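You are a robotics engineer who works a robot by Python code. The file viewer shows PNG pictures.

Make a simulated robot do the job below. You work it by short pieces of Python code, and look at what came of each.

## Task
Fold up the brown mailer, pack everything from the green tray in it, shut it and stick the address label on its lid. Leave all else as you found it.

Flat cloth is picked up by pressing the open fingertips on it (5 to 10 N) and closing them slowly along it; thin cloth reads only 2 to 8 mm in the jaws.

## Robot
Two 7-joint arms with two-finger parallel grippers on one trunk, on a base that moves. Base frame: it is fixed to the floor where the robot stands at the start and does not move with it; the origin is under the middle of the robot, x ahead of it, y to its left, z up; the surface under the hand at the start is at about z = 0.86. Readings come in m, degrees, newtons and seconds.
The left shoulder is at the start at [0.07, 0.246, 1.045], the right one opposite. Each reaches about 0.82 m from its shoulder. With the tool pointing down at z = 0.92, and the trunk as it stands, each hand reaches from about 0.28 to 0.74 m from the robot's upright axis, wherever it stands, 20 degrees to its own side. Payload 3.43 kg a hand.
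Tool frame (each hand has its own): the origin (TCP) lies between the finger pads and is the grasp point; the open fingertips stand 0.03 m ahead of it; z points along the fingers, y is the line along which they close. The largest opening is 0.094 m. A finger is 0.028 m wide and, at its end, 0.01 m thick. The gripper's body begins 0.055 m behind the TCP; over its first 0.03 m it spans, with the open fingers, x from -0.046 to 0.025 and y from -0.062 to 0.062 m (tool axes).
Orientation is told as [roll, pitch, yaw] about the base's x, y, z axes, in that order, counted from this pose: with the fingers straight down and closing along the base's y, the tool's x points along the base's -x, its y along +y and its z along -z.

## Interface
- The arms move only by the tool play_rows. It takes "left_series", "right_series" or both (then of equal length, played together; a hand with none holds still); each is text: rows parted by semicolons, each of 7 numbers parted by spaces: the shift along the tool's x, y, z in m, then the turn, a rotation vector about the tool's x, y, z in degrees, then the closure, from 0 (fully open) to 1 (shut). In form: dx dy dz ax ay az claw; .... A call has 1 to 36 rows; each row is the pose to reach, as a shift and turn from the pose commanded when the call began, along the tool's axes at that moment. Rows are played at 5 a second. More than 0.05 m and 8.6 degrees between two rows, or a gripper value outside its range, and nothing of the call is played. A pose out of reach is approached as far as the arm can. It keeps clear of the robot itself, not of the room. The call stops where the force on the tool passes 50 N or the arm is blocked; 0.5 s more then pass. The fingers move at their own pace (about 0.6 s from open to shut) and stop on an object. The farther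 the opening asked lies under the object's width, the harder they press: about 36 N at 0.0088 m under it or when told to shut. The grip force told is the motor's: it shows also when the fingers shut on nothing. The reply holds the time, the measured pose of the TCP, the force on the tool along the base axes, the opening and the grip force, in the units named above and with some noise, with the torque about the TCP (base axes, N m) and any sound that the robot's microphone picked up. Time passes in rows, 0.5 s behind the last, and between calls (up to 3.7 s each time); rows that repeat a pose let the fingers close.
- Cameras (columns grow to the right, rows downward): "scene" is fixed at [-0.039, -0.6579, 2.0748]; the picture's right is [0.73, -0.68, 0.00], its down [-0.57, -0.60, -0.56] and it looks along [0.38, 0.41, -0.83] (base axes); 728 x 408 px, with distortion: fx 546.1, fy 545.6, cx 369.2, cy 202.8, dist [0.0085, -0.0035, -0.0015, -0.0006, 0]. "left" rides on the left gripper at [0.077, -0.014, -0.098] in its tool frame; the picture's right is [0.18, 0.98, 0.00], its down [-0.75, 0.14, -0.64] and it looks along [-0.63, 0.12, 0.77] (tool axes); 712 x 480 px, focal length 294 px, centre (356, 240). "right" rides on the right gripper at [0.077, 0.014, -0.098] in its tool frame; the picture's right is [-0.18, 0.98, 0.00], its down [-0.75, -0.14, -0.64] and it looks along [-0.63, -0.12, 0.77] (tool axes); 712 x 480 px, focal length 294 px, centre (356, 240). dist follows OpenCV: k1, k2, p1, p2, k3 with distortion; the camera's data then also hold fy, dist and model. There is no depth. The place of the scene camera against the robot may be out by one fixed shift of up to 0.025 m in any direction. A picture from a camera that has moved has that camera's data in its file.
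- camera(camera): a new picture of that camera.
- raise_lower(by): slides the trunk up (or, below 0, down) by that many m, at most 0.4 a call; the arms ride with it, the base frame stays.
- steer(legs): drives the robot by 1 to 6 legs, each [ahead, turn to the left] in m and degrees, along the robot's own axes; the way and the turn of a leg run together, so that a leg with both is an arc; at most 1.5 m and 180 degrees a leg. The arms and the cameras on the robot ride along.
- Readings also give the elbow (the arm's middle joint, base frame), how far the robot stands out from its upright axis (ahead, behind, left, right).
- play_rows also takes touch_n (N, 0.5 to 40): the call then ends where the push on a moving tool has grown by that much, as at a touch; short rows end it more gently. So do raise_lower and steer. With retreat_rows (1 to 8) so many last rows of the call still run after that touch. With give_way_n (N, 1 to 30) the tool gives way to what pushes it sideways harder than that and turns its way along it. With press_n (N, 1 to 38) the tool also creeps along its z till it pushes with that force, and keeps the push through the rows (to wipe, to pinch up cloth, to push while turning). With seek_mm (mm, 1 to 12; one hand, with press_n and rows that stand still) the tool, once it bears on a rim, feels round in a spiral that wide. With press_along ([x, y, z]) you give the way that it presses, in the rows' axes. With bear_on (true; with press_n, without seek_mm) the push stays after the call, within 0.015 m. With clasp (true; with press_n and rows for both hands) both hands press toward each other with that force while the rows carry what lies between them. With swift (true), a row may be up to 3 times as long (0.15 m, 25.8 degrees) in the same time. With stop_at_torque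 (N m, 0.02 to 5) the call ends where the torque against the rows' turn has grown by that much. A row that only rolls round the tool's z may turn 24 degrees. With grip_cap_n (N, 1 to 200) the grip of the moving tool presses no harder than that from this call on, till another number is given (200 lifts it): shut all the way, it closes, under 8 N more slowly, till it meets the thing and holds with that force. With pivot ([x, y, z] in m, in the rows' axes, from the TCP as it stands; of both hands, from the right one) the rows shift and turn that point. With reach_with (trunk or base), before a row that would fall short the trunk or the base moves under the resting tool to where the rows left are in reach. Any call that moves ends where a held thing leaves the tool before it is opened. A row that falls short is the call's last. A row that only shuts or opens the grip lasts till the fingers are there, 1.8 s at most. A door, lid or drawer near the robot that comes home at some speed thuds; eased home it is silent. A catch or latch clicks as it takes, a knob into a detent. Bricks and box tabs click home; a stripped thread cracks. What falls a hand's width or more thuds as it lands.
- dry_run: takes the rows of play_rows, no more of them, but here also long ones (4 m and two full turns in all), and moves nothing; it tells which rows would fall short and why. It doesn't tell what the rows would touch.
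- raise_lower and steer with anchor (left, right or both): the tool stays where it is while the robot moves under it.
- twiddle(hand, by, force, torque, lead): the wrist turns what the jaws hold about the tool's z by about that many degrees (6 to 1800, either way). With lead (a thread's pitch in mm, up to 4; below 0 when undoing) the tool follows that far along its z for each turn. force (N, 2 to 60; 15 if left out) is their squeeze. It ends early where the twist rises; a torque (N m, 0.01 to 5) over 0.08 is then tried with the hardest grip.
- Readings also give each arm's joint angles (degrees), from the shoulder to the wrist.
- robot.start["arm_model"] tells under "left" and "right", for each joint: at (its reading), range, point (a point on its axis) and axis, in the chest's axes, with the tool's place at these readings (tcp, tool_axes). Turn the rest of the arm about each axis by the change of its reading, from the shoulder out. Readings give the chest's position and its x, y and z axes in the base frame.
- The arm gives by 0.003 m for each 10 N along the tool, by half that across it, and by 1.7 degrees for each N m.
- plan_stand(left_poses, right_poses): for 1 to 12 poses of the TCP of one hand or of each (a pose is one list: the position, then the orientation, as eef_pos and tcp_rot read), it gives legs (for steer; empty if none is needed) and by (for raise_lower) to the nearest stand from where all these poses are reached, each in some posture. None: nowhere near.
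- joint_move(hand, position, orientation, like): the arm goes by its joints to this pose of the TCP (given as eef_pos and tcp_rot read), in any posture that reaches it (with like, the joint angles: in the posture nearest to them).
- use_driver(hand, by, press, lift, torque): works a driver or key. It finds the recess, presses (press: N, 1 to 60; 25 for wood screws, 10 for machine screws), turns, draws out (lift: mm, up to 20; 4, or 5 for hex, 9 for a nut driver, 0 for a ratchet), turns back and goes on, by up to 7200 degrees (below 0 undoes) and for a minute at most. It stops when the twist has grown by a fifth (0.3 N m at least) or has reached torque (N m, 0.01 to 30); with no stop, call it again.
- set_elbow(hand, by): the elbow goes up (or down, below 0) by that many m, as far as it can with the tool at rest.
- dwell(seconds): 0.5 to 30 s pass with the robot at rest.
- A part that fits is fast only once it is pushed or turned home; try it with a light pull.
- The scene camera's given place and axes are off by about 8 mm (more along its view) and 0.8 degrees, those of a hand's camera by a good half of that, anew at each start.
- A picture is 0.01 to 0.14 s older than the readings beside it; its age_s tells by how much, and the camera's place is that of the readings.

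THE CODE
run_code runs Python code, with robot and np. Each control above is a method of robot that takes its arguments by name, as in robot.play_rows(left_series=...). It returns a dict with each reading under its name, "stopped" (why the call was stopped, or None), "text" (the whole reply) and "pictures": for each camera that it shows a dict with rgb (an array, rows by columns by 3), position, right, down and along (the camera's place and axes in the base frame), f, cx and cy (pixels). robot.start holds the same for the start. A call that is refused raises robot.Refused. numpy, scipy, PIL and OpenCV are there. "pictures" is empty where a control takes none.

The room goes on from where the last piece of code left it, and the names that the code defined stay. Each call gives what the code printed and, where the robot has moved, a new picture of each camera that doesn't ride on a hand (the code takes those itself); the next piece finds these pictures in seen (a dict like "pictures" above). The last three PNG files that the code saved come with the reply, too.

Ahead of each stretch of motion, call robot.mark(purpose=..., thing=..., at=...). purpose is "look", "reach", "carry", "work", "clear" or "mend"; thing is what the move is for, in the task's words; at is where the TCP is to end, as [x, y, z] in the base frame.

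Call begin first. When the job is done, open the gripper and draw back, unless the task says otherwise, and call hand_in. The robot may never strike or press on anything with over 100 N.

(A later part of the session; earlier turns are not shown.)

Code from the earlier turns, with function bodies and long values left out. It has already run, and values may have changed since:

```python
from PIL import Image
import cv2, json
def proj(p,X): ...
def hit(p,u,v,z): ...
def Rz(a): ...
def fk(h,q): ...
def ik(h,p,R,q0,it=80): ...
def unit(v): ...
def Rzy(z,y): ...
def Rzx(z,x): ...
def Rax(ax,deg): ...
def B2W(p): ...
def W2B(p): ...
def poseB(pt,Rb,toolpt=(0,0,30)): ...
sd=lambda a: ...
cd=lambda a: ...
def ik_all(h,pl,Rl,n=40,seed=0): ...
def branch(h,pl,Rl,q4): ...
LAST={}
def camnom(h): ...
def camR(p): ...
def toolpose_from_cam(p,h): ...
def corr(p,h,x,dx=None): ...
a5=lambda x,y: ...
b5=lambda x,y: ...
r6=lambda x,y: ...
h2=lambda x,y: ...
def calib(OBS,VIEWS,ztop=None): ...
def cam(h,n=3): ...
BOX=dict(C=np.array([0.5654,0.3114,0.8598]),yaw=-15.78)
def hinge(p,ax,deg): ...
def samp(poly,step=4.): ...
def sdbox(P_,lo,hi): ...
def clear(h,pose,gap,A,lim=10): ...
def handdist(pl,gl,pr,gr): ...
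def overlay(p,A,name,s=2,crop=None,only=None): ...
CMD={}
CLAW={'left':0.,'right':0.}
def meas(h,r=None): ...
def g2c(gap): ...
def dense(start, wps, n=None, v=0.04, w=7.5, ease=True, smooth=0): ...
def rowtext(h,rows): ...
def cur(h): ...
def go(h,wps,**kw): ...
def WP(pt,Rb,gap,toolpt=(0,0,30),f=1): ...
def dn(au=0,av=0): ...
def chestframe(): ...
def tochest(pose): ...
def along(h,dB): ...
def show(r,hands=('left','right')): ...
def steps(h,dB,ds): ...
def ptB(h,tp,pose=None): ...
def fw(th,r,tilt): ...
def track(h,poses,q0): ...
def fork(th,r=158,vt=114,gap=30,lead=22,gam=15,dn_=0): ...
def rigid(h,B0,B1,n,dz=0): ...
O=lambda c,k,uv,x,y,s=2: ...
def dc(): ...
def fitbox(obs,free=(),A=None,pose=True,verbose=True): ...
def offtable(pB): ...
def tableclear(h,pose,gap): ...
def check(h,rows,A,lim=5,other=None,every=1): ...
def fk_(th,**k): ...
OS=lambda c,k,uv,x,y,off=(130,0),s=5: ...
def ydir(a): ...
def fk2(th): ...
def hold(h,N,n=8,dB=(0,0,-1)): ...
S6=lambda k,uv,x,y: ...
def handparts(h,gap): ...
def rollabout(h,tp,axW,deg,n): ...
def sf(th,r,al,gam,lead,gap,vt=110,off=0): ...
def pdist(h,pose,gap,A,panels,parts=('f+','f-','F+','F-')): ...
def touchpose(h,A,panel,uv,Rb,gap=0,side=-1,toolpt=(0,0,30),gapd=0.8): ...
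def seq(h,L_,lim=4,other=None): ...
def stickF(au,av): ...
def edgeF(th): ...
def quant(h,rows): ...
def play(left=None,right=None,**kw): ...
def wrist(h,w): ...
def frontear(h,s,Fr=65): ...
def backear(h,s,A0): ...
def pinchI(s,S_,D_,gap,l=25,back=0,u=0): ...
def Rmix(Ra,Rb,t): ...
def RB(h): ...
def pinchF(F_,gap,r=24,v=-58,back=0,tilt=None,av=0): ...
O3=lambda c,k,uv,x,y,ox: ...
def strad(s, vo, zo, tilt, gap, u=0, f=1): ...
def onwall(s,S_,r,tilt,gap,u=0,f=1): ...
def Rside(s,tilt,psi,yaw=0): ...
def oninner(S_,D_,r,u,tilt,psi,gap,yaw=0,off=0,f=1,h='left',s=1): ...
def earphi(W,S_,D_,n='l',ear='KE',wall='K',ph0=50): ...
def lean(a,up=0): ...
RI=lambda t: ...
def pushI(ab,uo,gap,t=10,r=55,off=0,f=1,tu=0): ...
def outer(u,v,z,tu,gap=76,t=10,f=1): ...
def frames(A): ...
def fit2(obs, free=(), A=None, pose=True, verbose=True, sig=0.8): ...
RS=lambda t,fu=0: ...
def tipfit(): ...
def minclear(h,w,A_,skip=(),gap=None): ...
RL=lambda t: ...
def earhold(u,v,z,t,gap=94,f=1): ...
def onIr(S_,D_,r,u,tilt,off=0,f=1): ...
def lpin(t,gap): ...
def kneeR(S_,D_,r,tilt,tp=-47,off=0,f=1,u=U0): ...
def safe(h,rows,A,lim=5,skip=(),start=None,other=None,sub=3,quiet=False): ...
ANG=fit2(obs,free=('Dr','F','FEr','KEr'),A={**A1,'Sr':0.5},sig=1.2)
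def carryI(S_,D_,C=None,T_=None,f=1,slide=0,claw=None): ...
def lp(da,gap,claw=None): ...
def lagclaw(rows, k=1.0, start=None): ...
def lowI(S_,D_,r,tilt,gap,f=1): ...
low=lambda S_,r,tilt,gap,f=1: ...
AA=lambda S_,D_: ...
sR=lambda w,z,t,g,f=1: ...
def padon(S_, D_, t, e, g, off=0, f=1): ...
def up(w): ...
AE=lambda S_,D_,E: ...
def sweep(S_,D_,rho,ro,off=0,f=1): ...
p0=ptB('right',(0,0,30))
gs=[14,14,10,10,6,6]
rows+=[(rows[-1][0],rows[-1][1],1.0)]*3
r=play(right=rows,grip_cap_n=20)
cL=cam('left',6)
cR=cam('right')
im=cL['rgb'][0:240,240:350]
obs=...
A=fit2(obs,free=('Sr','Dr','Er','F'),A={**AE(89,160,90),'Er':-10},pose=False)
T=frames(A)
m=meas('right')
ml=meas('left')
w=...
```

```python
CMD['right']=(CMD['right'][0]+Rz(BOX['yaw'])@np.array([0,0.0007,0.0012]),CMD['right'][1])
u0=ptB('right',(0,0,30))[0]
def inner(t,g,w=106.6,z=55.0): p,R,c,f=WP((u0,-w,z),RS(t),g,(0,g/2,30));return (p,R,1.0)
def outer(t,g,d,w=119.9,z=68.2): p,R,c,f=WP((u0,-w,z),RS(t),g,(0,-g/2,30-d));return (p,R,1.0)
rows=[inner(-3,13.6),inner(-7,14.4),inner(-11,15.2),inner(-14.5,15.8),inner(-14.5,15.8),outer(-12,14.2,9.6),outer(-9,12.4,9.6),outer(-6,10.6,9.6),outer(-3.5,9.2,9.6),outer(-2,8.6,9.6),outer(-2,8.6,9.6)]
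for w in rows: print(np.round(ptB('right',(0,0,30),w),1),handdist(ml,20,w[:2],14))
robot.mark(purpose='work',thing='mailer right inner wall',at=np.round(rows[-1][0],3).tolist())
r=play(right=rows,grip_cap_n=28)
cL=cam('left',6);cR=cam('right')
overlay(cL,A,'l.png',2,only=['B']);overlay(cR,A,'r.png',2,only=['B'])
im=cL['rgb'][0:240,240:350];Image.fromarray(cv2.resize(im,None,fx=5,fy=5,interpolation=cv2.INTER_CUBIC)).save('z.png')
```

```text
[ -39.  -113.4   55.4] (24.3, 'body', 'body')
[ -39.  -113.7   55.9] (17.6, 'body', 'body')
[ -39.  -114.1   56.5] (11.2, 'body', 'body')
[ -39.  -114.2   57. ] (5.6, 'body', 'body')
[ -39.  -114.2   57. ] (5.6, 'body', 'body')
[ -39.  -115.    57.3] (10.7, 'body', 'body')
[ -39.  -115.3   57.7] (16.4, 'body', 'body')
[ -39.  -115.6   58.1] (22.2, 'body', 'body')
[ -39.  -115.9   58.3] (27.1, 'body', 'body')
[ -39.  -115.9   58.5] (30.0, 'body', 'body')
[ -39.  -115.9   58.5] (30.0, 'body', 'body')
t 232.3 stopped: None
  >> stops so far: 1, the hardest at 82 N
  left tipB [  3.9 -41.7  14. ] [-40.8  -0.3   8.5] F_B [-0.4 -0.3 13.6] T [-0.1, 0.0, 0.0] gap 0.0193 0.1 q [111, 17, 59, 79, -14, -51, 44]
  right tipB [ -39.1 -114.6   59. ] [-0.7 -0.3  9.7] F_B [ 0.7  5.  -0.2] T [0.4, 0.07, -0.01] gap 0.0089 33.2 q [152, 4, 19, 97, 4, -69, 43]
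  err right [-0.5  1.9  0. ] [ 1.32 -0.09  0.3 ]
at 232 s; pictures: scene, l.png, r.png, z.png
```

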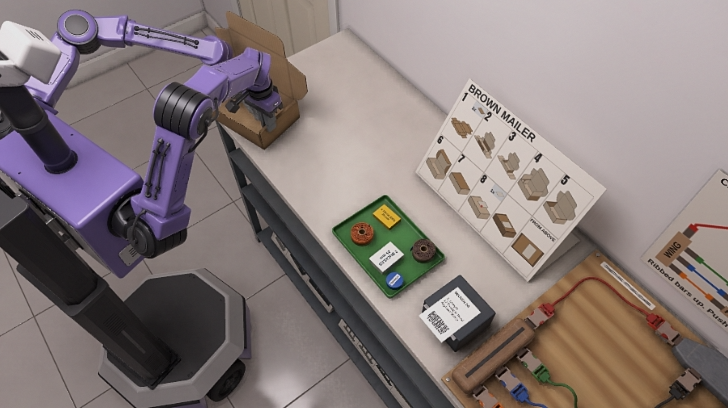

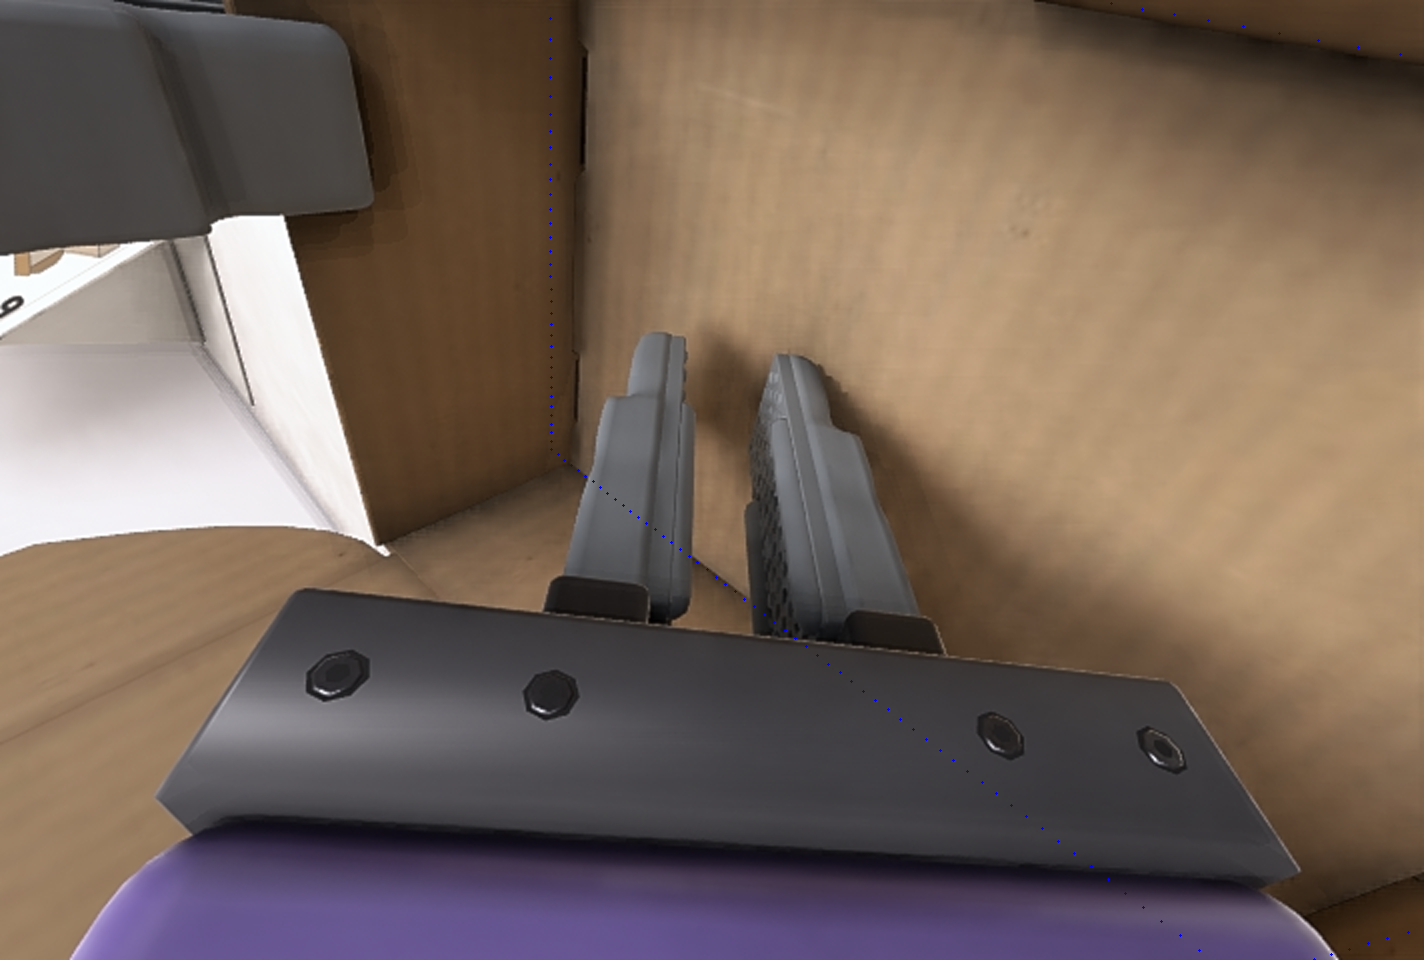

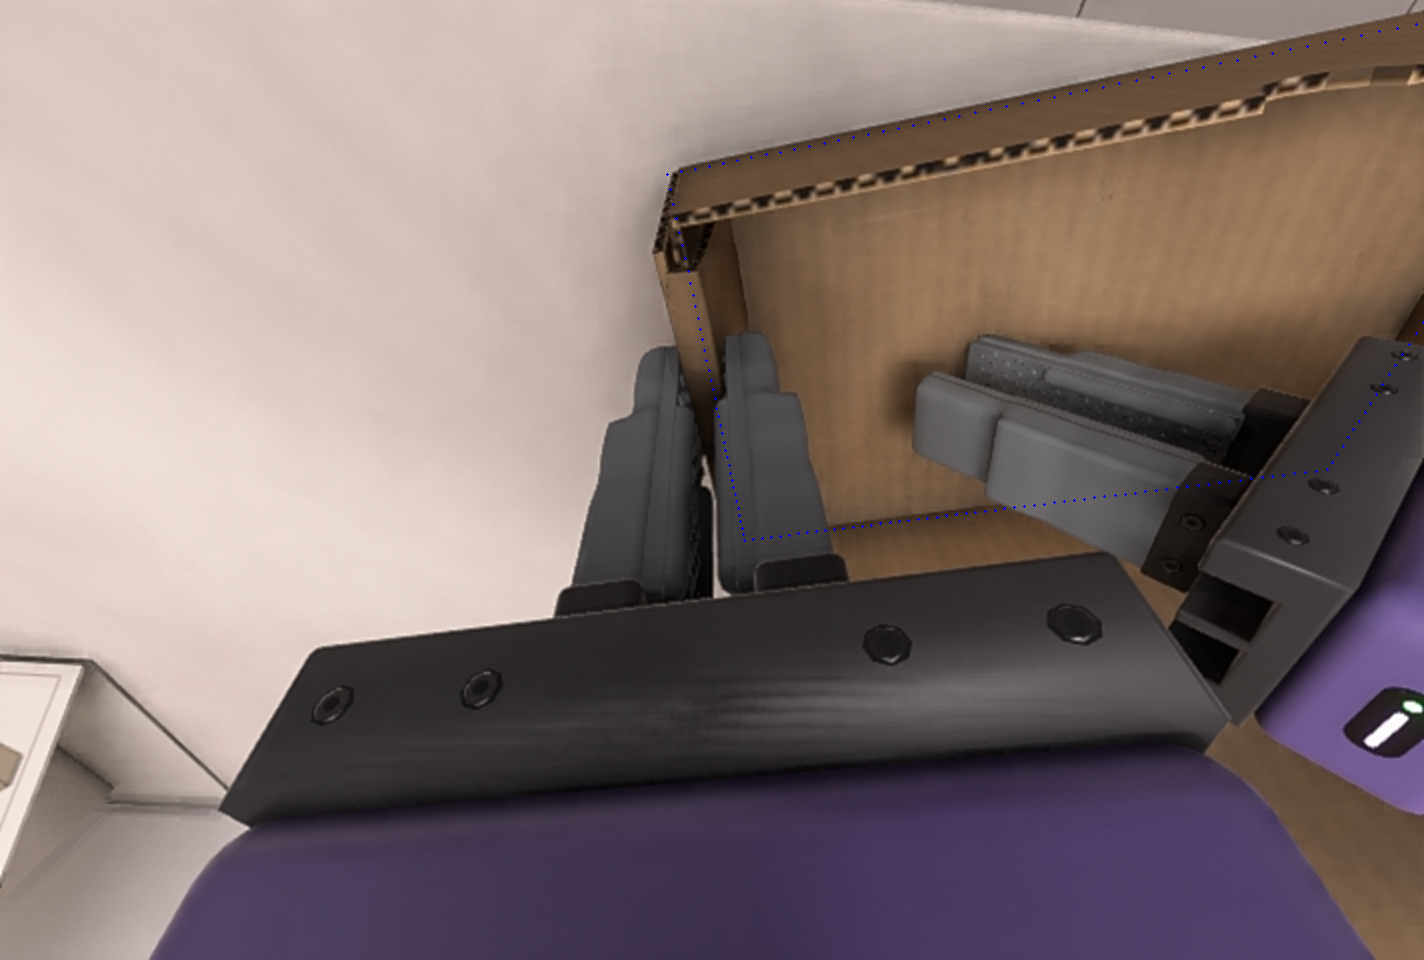

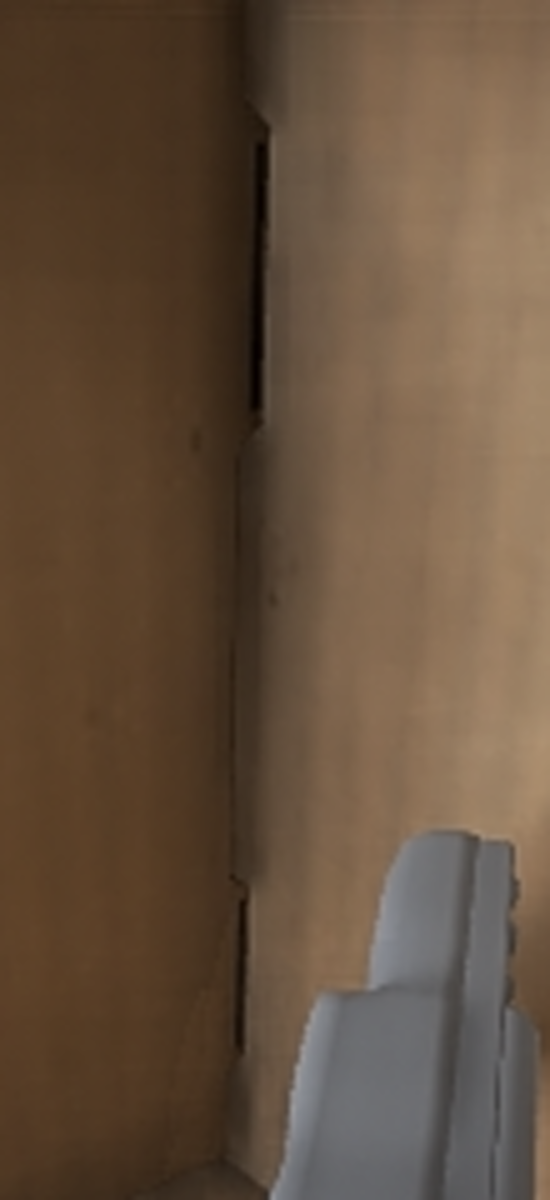

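```python
Z=lambda k,uv,x,y:(cL,k,uv,(240+x/5,y/5))
obs=[O(cR,'Sr',(-77.5,-187.8),657,252),O(cR,'F',(-145.3,-116),675,219),O(cR,'B',(-76.7,-118.8),674,171),O(cR,'Ir',(-74,-194.3),695,268),O(cR,'Ir',(-70.6,-261.4,-1.6),733,222),
     Z('Ir',(-53,-264.2,-1.6),271,130),Z('Ir',(-28,-264.2,-1.6),263,428),Z('Ir',(-26,-261.4,-1.6),239,450),Z('Ir',(-55,-261.4,-1.6),248,102),O(cL,'Ir',(74,-194.3,-1.6),380,545),Z('Ir',(26,-261.4,-1.6),233,878),Z('Ir',(28,-264.2,-1.6),251,890)]
A=fit2(obs,free=('Sr','Dr','Er','F'),A={**AE(90,175,90),'Er':0},pose=False)
T=frames(A);print((T['Ir']@[0,-264.2,-0.8,1])[1:3],(T['Ir']@[0,-194.3,-0.8,1])[1:3],(T['Sr']@[0,-187.8,-0.8,1])[1:3])
# slot edge as seen before from the same camera pose
for px in ((574,31),(574,175),(570,338),(570,418),(240*2+271*2/5,130*2/5),(240*2+263*2/5,428*2/5),(480+251*2/5,890*2/5)):
    print(px,np.round(W2B(hit(cL,px[0]/2,px[1]/2,BOX['C'][2])),1))
mr=meas('right')
for u in (5,-5,-15,-25):
  for t in (45,50,55):
    w=WP((u,-111.5,17),RL(t),0,(0,-10,30))
    print(u,t,np.round(ptB('left',(0,0,30),w),1),handdist(w[:2],0,mr,9),[c for c in clear('left',w[:2],0,A,12) if c[2] not in('Ir','table','KEr','FEr','Sr')][:3])
print(RL(45))
```

```text
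d [-0.   0.4  0. ] box {'C': array([0.4797, 0.3755, 0.8612]), 'yaw': 9.384913941456713} {'Sr': 90.5, 'Dr': 173.8, 'Er': 9.4, 'F': 83.7} res [ 5.1  3.8  2.   0.5 17.8  0.7  1.6  1.8  0.4  0.7  0.9  0.5]
[-104.8975   -0.0056] [-111.8399   69.5488] [-118.1979   68.1974]
(574, 31) [ -55.6 -110.     0. ]
(574, 175) [ -24.1 -108.9    0. ]
(570, 338) [  24.7 -109.2    0. ]
(570, 418) [  55.8 -108.3    0. ]
(588.4, 52.0) [ -52.4 -104.7    0. ]
(585.2, 171.2) [ -26.3 -104.4    0. ]
(580.4, 356.0) [  28.8 -103.9    0. ]
5 45 [   5.  -104.4    9.9] (0.8, 'body2', 'body') [(3.9, 'f+', 'B'), (10.9, 'f-', 'B')]
5 50 [   5.  -105.1    9.3] (10.2, 'body', 'body') [(2.5, 'f+', 'B'), (8.4, 'cam', 'F'), (10.3, 'f-', 'B')]
5 55 [   5.  -105.8    8.8] (16.5, 'body', 'body') [(1.0, 'cam', 'F'), (1.9, 'f+', 'B'), (7.8, 'body', 'B')]
-5 45 [  -5.  -104.4    9.9] (0.7, 'body2', 'body') [(3.9, 'f+', 'B'), (10.9, 'f-', 'B')]
-5 50 [  -5.  -105.1    9.3] (10.1, 'body', 'body') [(2.5, 'f+', 'B'), (8.4, 'cam', 'F'), (10.3, 'f-', 'B')]
-5 55 [  -5.  -105.8    8.8] (16.4, 'body', 'body') [(1.0, 'cam', 'F'), (1.9, 'f+', 'B'), (7.8, 'body', 'B')]
-15 45 [ -15.  -104.4    9.9] (0.6, 'body2', 'body') [(3.9, 'f+', 'B'), (10.9, 'f-', 'B')]
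-15 50 [ -15.  -105.1    9.3] (10.1, 'body', 'body') [(2.5, 'f+', 'B'), (8.4, 'cam', 'F'), (10.3, 'f-', 'B')]
-15 55 [ -15.  -105.8    8.8] (16.4, 'body', 'body') [(1.0, 'cam', 'F'), (1.9, 'f+', 'B'), (7.8, 'body', 'B')]
-25 45 [ -25.  -104.4    9.9] (0.6, 'body2', 'body') [(3.9, 'f+', 'B'), (10.9, 'f-', 'B')]
-25 50 [ -25.  -105.1    9.3] (10.0, 'body', 'body') [(2.5, 'f+', 'B'), (8.4, 'cam', 'F'), (10.3, 'f-', 'B')]
-25 55 [ -25.  -105.8    8.8] (16.4, 'body', 'body') [(1.0, 'cam', 'F'), (1.9, 'f+', 'B'), (7.8, 'body', 'B')]
[[-1.     -0.      0.    ]
 [-0.      0.7071 -0.7071]
 [ 0.     -0.7071 -0.7071]]
at 232 s; pictures: none, as the robot has not moved
```

```python
ANG.update({'Sr':90,'Dr':174,'Er':9,'F':84})
wo=119.5
rows=[outer(-4,9.4,11.0,wo),outer(-7,10.1,12.3,wo),outer(-10,10.8,13,wo),outer(-12,11.2,13,wo),outer(-12,11.2,12,wo),outer(-10,10.4,10.4,wo),outer(-7,9.4,9.8,wo),outer(-4,8.6,9.6,wo),outer(-2.5,8.2,9.6,wo),outer(-2.5,8.2,9.6,wo)]
print(np.round(ptB('right',(0,0,30)),1))
for w in rows: print(np.round(ptB('right',(0,0,30),w),1),handdist(ml,20,w[:2],10))
robot.mark(purpose='work',thing='mailer right inner wall',at=np.round(rows[-1][0],3).tolist())
r=play(right=rows,grip_cap_n=32)
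cL=cam('left',6);cR=cam('right')
overlay(cL,A,'l.png',2,only=['B']);overlay(cR,A,'r.png',2,only=['B'])
im=cL['rgb'][0:240,240:350];Image.fromarray(cv2.resize(im,None,fx=5,fy=5,interpolation=cv2.INTER_CUBIC)).save('z.png')
```

```text
[ -39.  -115.9   58.5]
[ -39.  -115.6   56.9] (25.2, 'body', 'body')
[ -39.  -116.    55.4] (18.9, 'body', 'body')
[ -39.  -116.4   54.5] (13.1, 'body', 'body')
[ -39.  -116.7   54.3] (9.6, 'body', 'body')
[ -39.  -116.5   55.3] (10.1, 'body', 'body')
[ -39.  -116.2   57.1] (14.8, 'body', 'body')
[ -39.  -116.    57.9] (20.6, 'body', 'body')
[ -39.  -115.9   58.3] (26.2, 'body', 'body')
[ -39.  -115.8   58.4] (29.0, 'body', 'body')
[ -39.  -115.8   58.4] (29.0, 'body', 'body')
t 234.4 stopped: None
  >> stops so far: 1, the hardest at 82 N
  left tipB [  3.9 -41.7  14.1] [-40.7  -0.3   8.5] F_B [-0.2 -0.6 13.6] T [-0.09, 0.01, 0.0] gap 0.0193 0.0 q [111, 17, 59, 79, -14, -51, 44]
  right tipB [ -39.9 -113.8   61. ] [-2.2 -0.1  9.8] F_B [0.8 3.1 1.8] T [0.07, -0.11, 0.0] gap 0.0075 29.2 q [152, 3, 19, 96, 4, -70, 43]
  err right [-0.7  2.2  1.9] [ 0.27 -0.06  0.32]
at 234 s; pictures: scene, l.png, r.png, z.png
```

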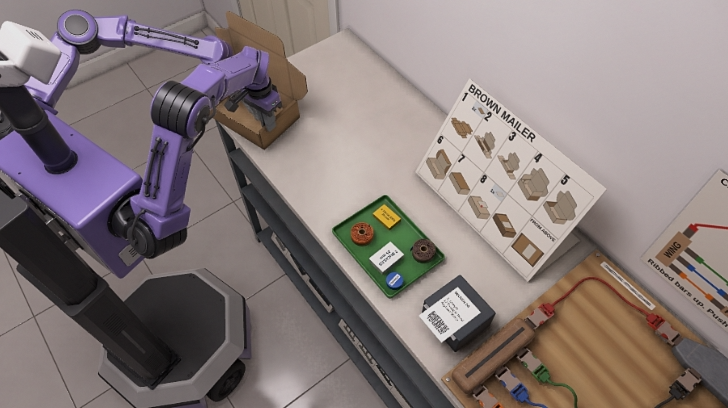

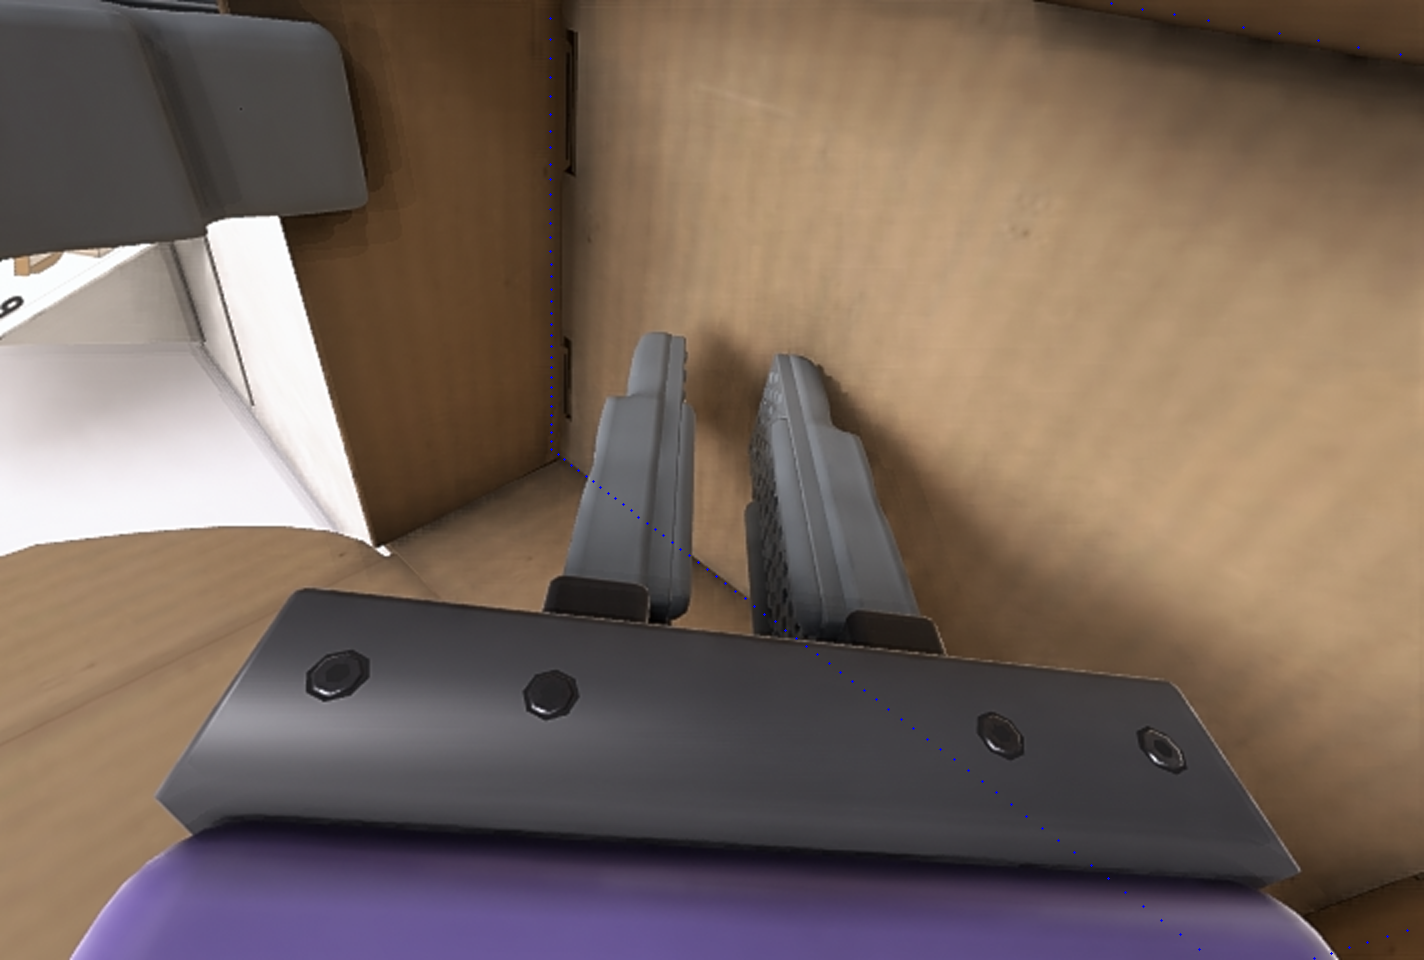

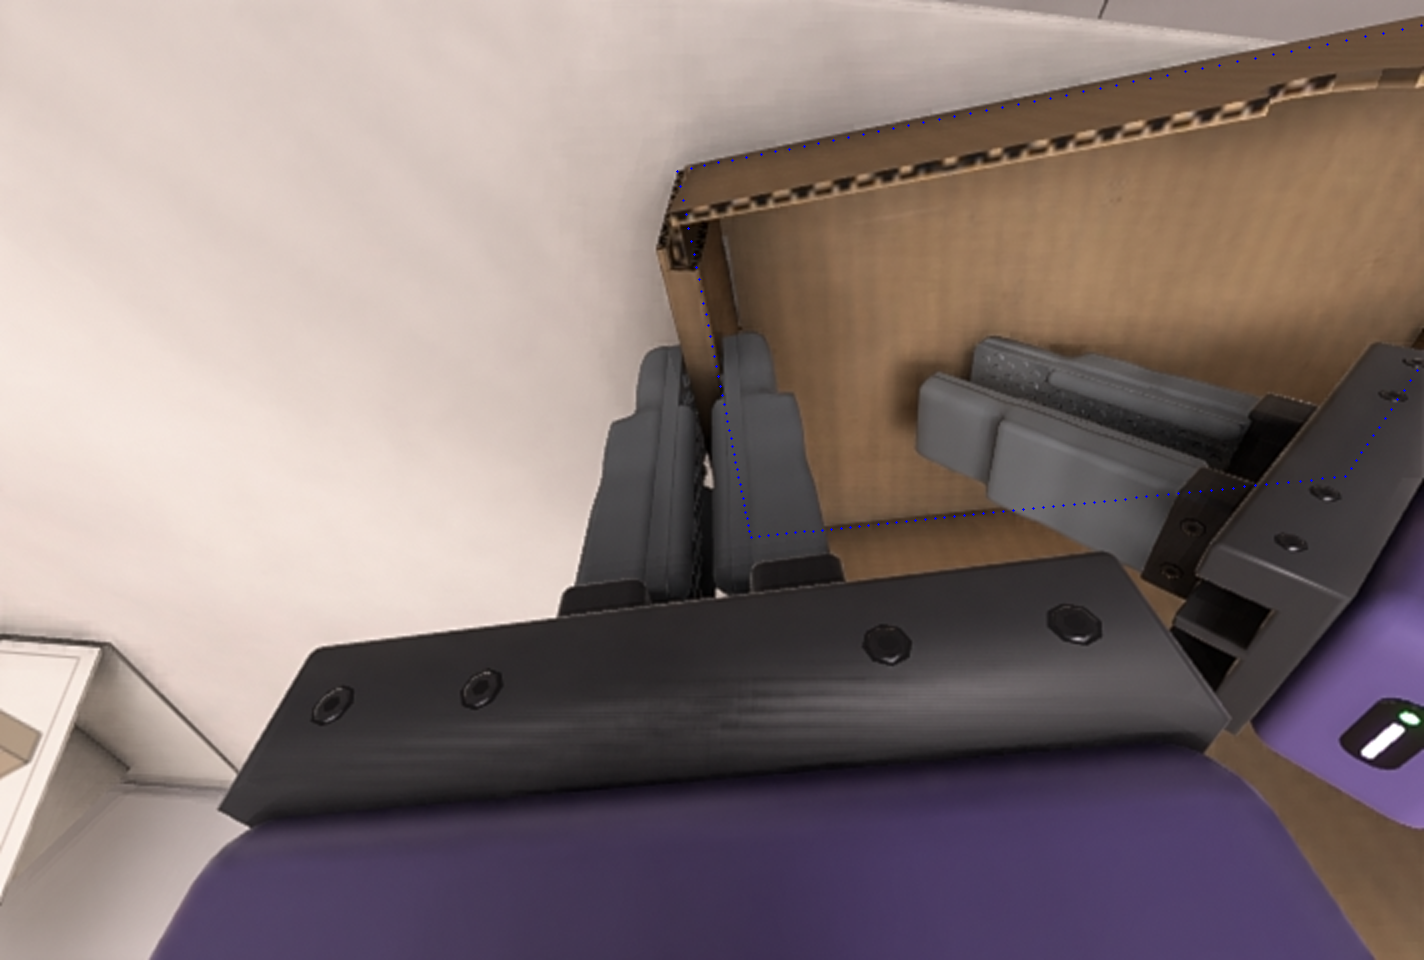

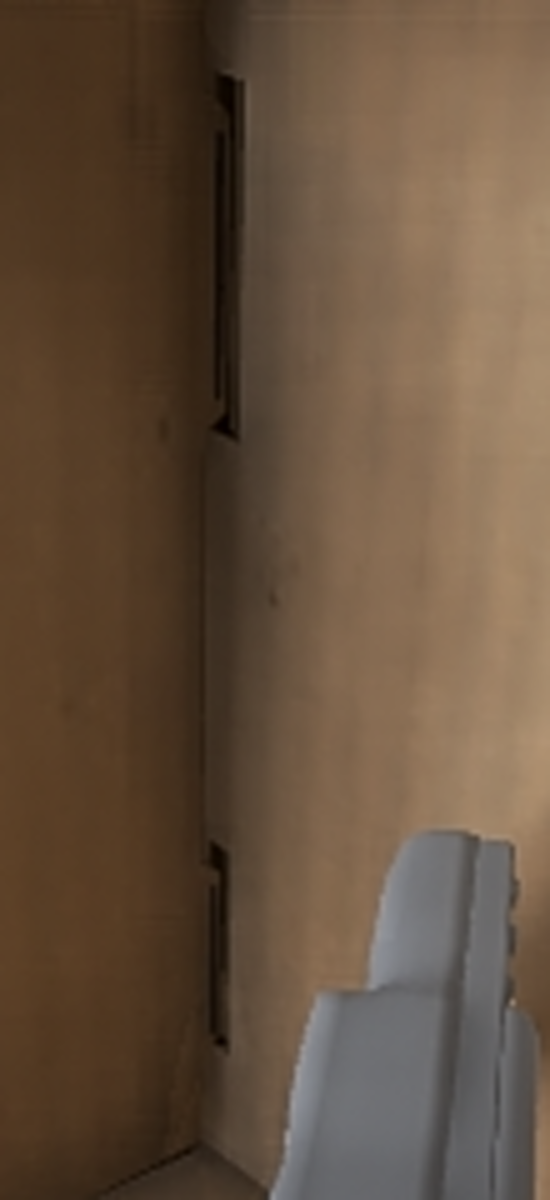

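```python
wo=118.6
rows=[outer(-4,8.2,11.5,wo),outer(-6.5,8.7,13,wo),outer(-9,9.2,14.2,wo),outer(-11.5,9.7,15,wo),outer(-13.5,10.1,15.5,wo),outer(-14,10.2,15.5,wo),outer(-14,10.2,15.5,wo)]
for w in rows: print(np.round(ptB('right',(0,0,30),w),1),handdist(ml,20,w[:2],10))
robot.mark(purpose='work',thing='mailer right tabs',at=np.round(rows[-1][0],3).tolist())
r=play(right=rows,grip_cap_n=200)
print([k for k in r.keys()])
cL=cam('left',6);cR=cam('right')
overlay(cL,A,'l.png',2,only=['B']);overlay(cR,A,'r.png',2,only=['B'])
im=cL['rgb'][0:240,240:350];Image.fromarray(cv2.resize(im,None,fx=5,fy=5,interpolation=cv2.INTER_CUBIC)).save('z.png')
```

```text
[ -39.  -115.3   56.4] (24.7, 'body', 'body')
[ -39.  -115.7   54.8] (19.2, 'body', 'body')
[ -39.  -116.3   53.5] (14.1, 'body', 'body')
[ -39.  -116.8   52.5] (9.5, 'body', 'body')
[ -39.  -117.3   51.9] (6.4, 'body', 'body')
[ -39.  -117.4   51.9] (5.7, 'body', 'body')
[ -39.  -117.4   51.9] (5.7, 'body', 'body')
t 235.8 stopped: None
  >> stops so far: 1, the hardest at 82 N
  left tipB [  3.8 -41.7  14.2] [-40.8  -0.5   8.5] F_B [ 2.  -2.  12.9] T [-0.1, -0.1, -0.03] gap 0.0193 0.0 q [111, 16, 59, 79, -15, -51, 43]
  right tipB [ -39.7 -114.    59.7] [-12.3   0.    9.7] F_B [-0.9  5.2 13.8] T [0.41, 0.06, 0.06] gap 0.01 35.6 q [152, -6, 18, 94, 3, -74, 48]
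  err right [-0.8  2.5  7.4] [1.64 0.19 0.3 ]
['stopped', 'text', 'time', 'left_eef_pos', 'left_tcp_rot', 'left_ft_force', 'left_wrist_torque', 'left_finger_gap', 'left_grasp_force', 'left_joint angles', 'left_elbow', 'right_eef_pos', 'right_tcp_rot', 'right_ft_force', 'right_wrist_torque', 'right_finger_gap', 'right_grasp_force', 'right_joint angles', 'right_elbow', "right joints allow a turn about the tool's z of", 'trunk travel left (down, up)', 'robot x, y, heading', 'stands out', 'chest position', 'chest axes', 'stops so far', 'pictures']
at 236 s; pictures: scene, l.png, r.png, z.png
```

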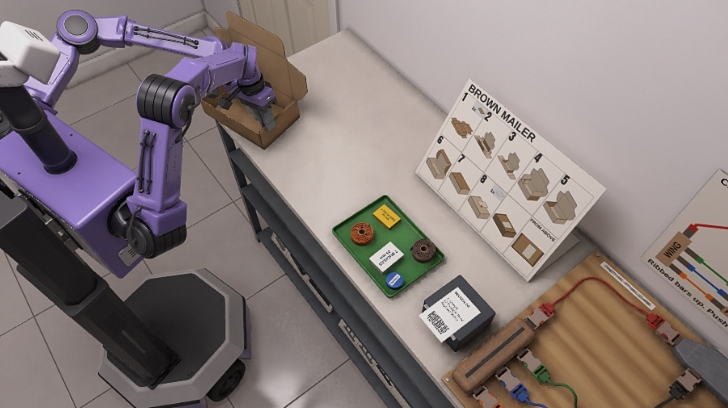

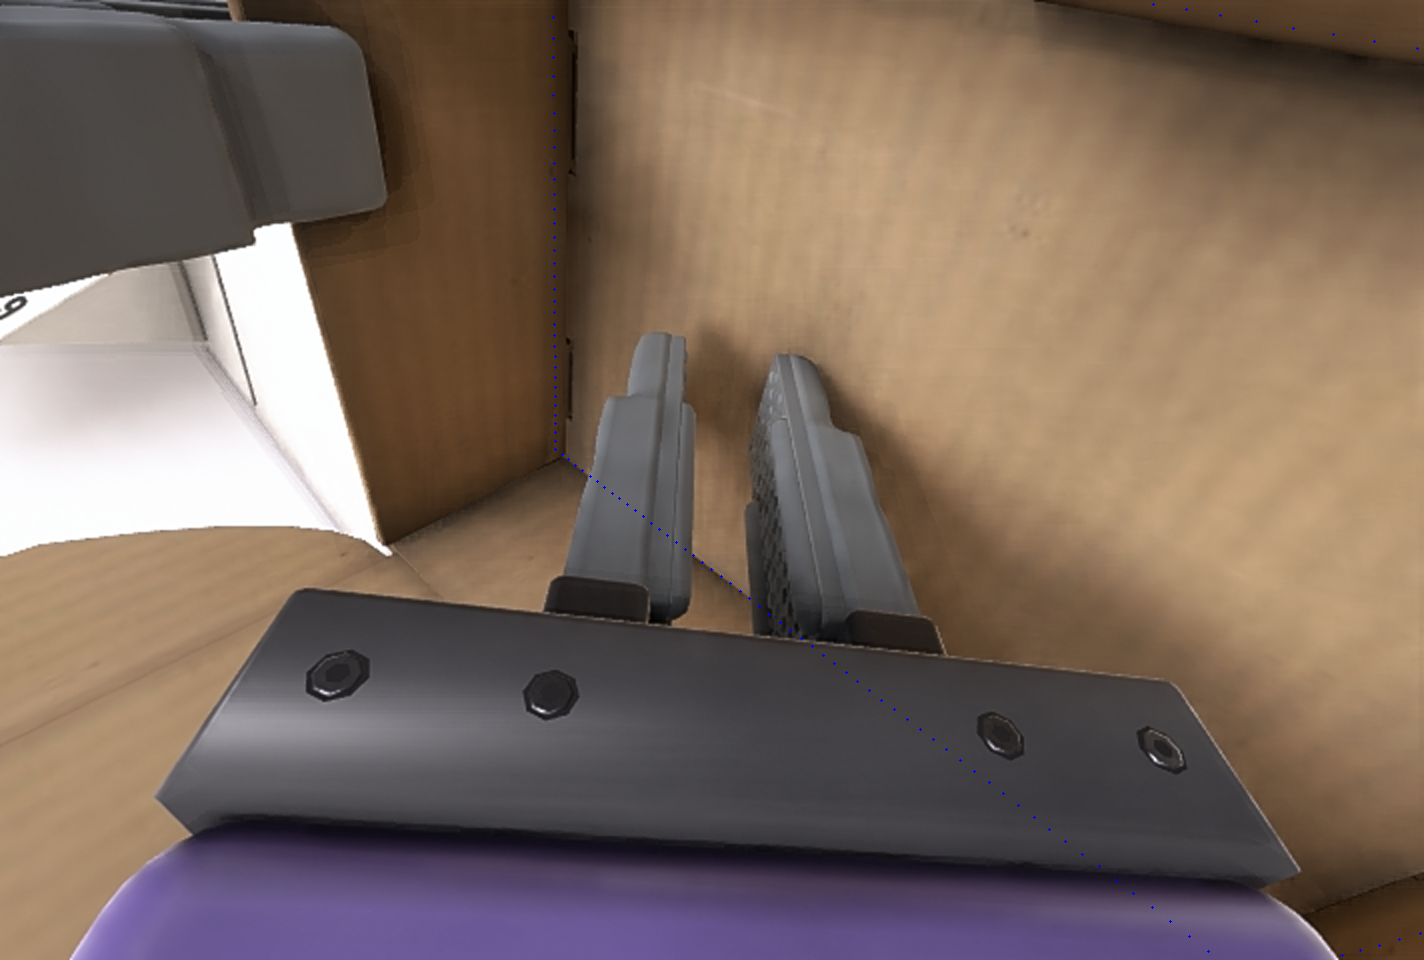

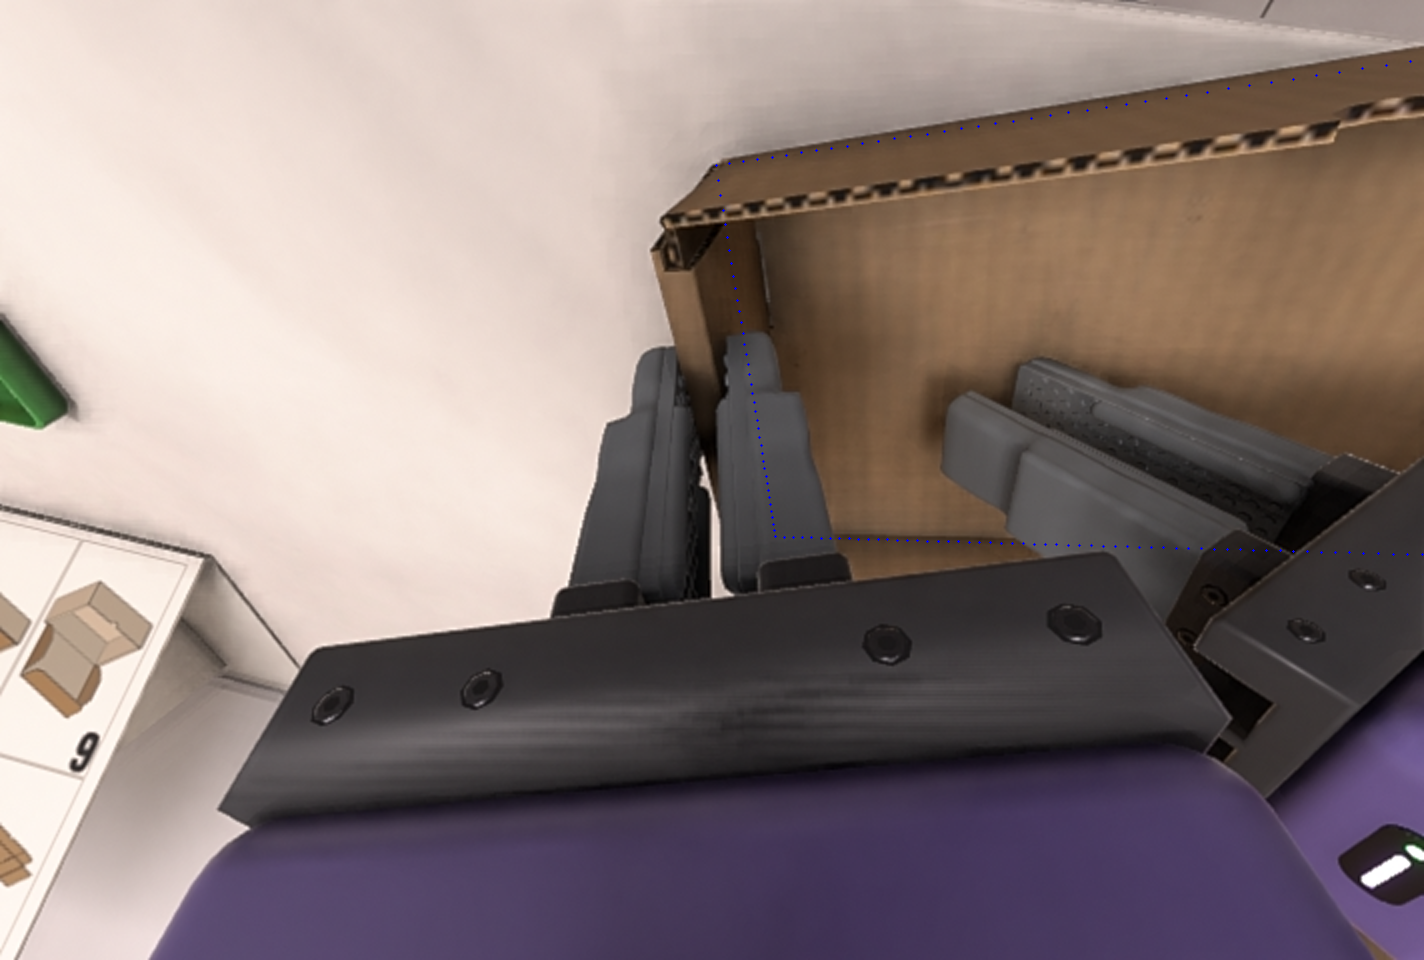

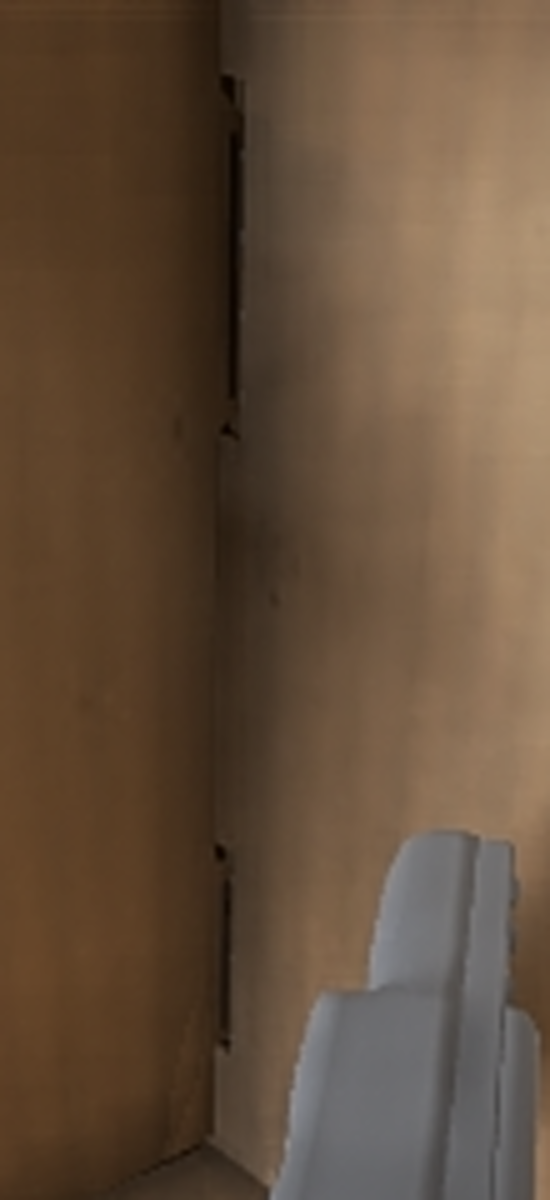

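```python
cL=cam('left',16);cR=cam('right',16)
def zoom(c,x0,y0,x1,y1,s,name,gain=1.0,pts=None,gam=1.0):
    im=c['rgb'][y0:y1,x0:x1].astype(float)/255
    im=(np.clip(im*gain,0,1)**gam*255).astype(np.uint8)
    im=cv2.resize(im,None,fx=s,fy=s,interpolation=cv2.INTER_CUBIC)
    if pts is not None:
        for q in proj(c,np.array(pts)):
            cv2.circle(im,(int((q[0]-x0)*s),int((q[1]-y0)*s)),2,(0,0,255),-1)
    if name: Image.fromarray(im).save(name)
    return im
a=zoom(cL,270,5,305,100,12,None,2.2,gam=0.8);b=zoom(cL,268,145,303,240,12,None,2.2,gam=0.8)
Image.fromarray(np.hstack([a,b])).save('z.png')
zoom(cR,315,70,405,180,11,'z2.png',1.8,gam=0.8)
for nm,p in (('slot in',(-40,-109.5,0)),('slot +1 out',(-40,-110.5,0)),('slot +1 up',(-40,-109.5,1)),('edge nominal',(0,-111.5,1.1)),('floor under',(0,-111.5,0)),('slot line',(0,-109.5,0))): print(nm,np.round(proj(cL,B2W(p)),2),np.round(proj(cR,B2W(p)),2))
```

```text
slot in [288.71  53.  ] [382.19 143.42]
slot +1 out [287.42  52.51] [380.65 143.56]
slot +1 up [287.15  52.99] [381.97 144.09]
edge nominal [283.66 130.03] [386.05 197.21]
floor under [285.13 129.72] [386.25 196.36]
slot line [287.33 130.93] [388.98 196.25]
at 236 s; pictures: z.png, z2.png
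```

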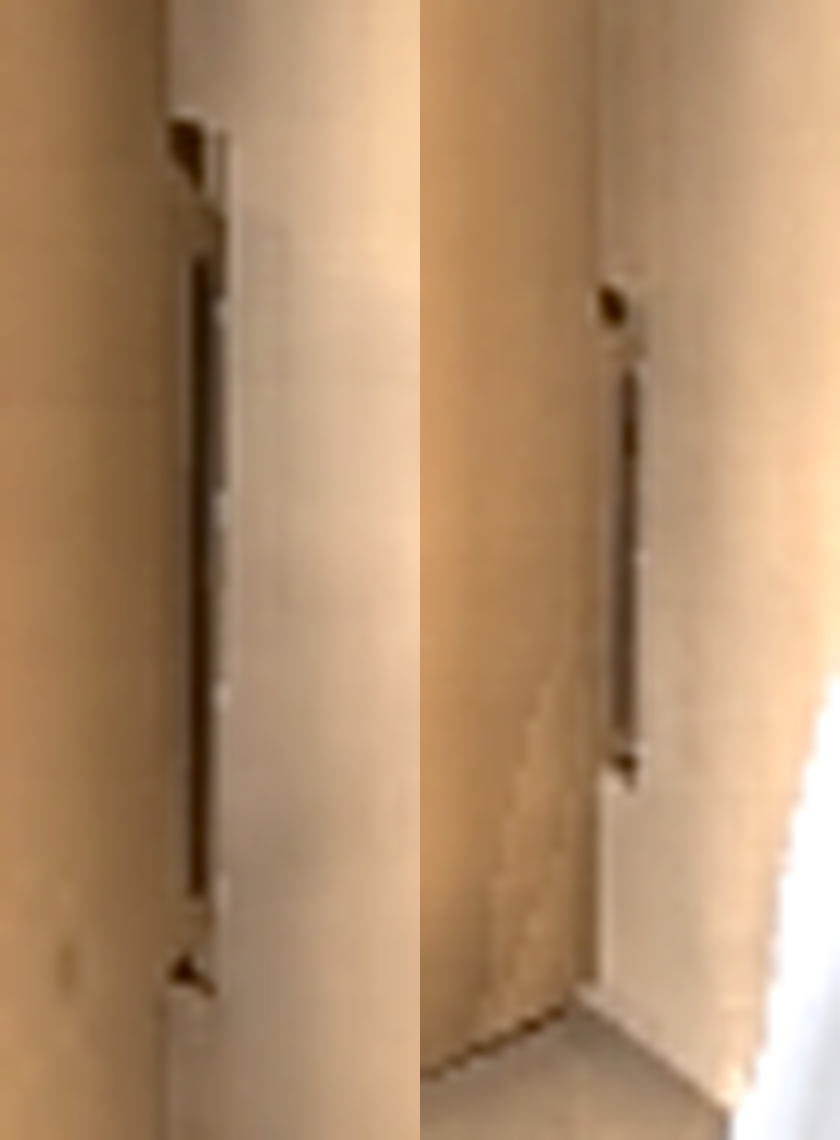

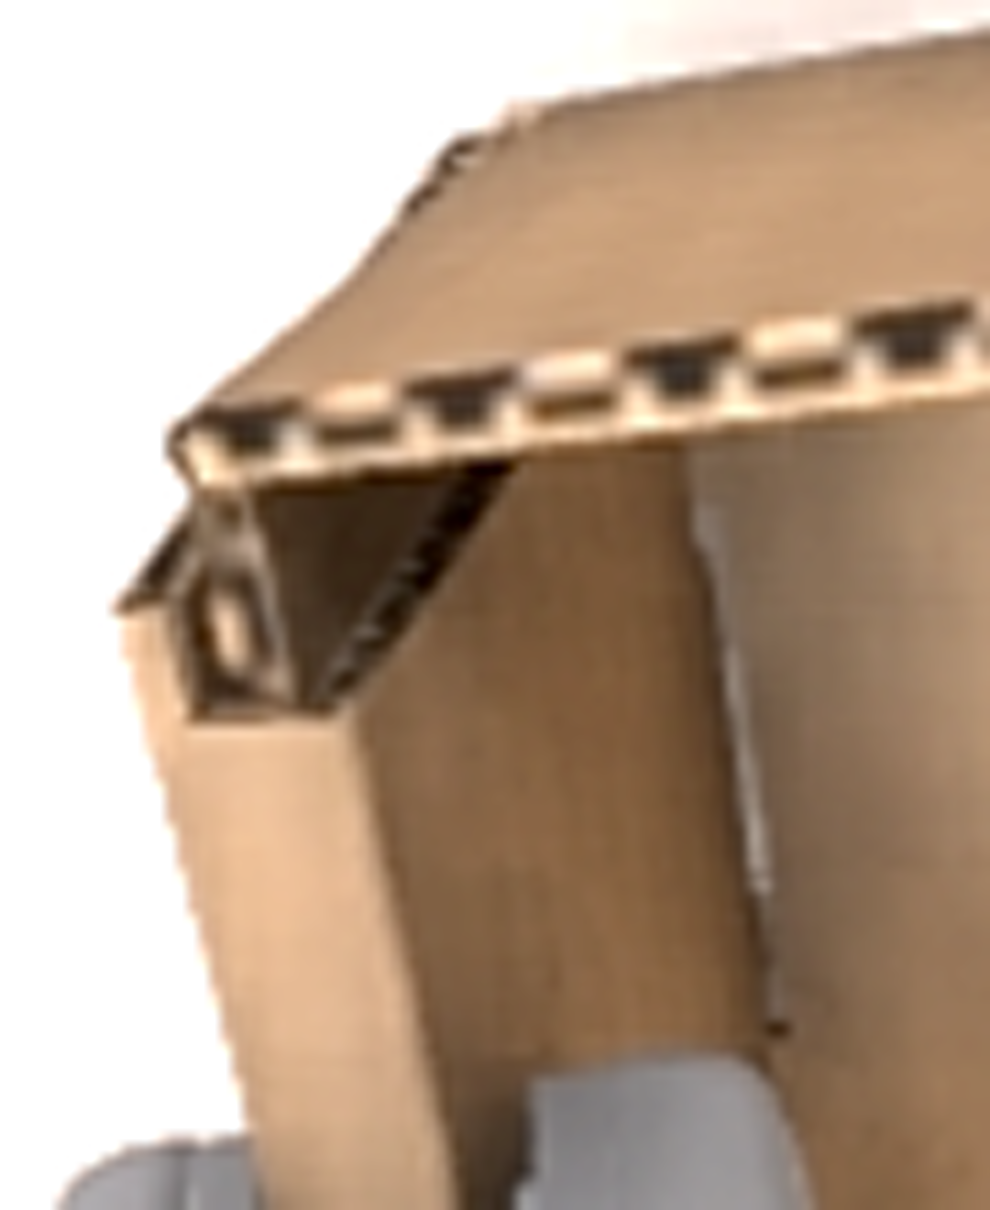

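```python
Z2=lambda k,uv,x,y:(cR,k,uv,(315+x/11,70+y/11))
obs=[Z2('Sr',(-77.5,-187.8,-1.6),115,608),Z2('F',(-145.3,-116,0),200,488),Z2('F',(-145.3,-116,-1.6),180,420),Z2('Mr',(-74,-194.3,-1.6),345,716),Z2('B',(-76.7,-116,-1.6),515,103),Z2('B',(-25,-109.5,0),792,1035),
     O(cR,'F',(-145.3,-9,0),1334,144)]
A=fit2(obs,free=('Sr','Er','F'),A={**AE(90,180,90),'Er':5},pose=False,sig=2)
T=frames(A)
for p in ((-143,-116),(-140,-162),(-127,-188)): print(p,np.round((T['FEr']@[p[0],p[1],-0.8,1])[:3],1))
for v in (187.8,191,194.3): print(v,np.round((T['Mr']@[0,-v,0,1])[:3],1))
print(np.round(W2B(cR['position'])),np.round(W2B(cL['position'])))
overlay(cR,A,'r.png',4,(300,50,712,300))
Image.fromarray(cv2.resize(cL['rgb'],None,fx=2,fy=2,interpolation=cv2.INTER_CUBIC)).save('l.png')
```

```text
d [0. 0. 0.] box {'C': array([0.4797, 0.3755, 0.8612]), 'yaw': 9.384913941456713} {'Sr': 90.3, 'Er': 4.2, 'F': 85.0} res [1.7 1.3 1.1 2.1 3.9 1.7 0.2]
(-143, -116) [ -82.5 -116.    65.2]
(-140, -162) [ -36.4 -116.    66.3]
(-127, -188) [  -9.4 -116.    55.6]
187.8 [   0.  -118.4   67.4]
191 [   0.  -115.2   67.6]
194.3 [   0.  -111.9   67.8]
[-117.  -74.  179.] [-69.  27. 114.]
at 236 s; pictures: r.png, l.png
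```

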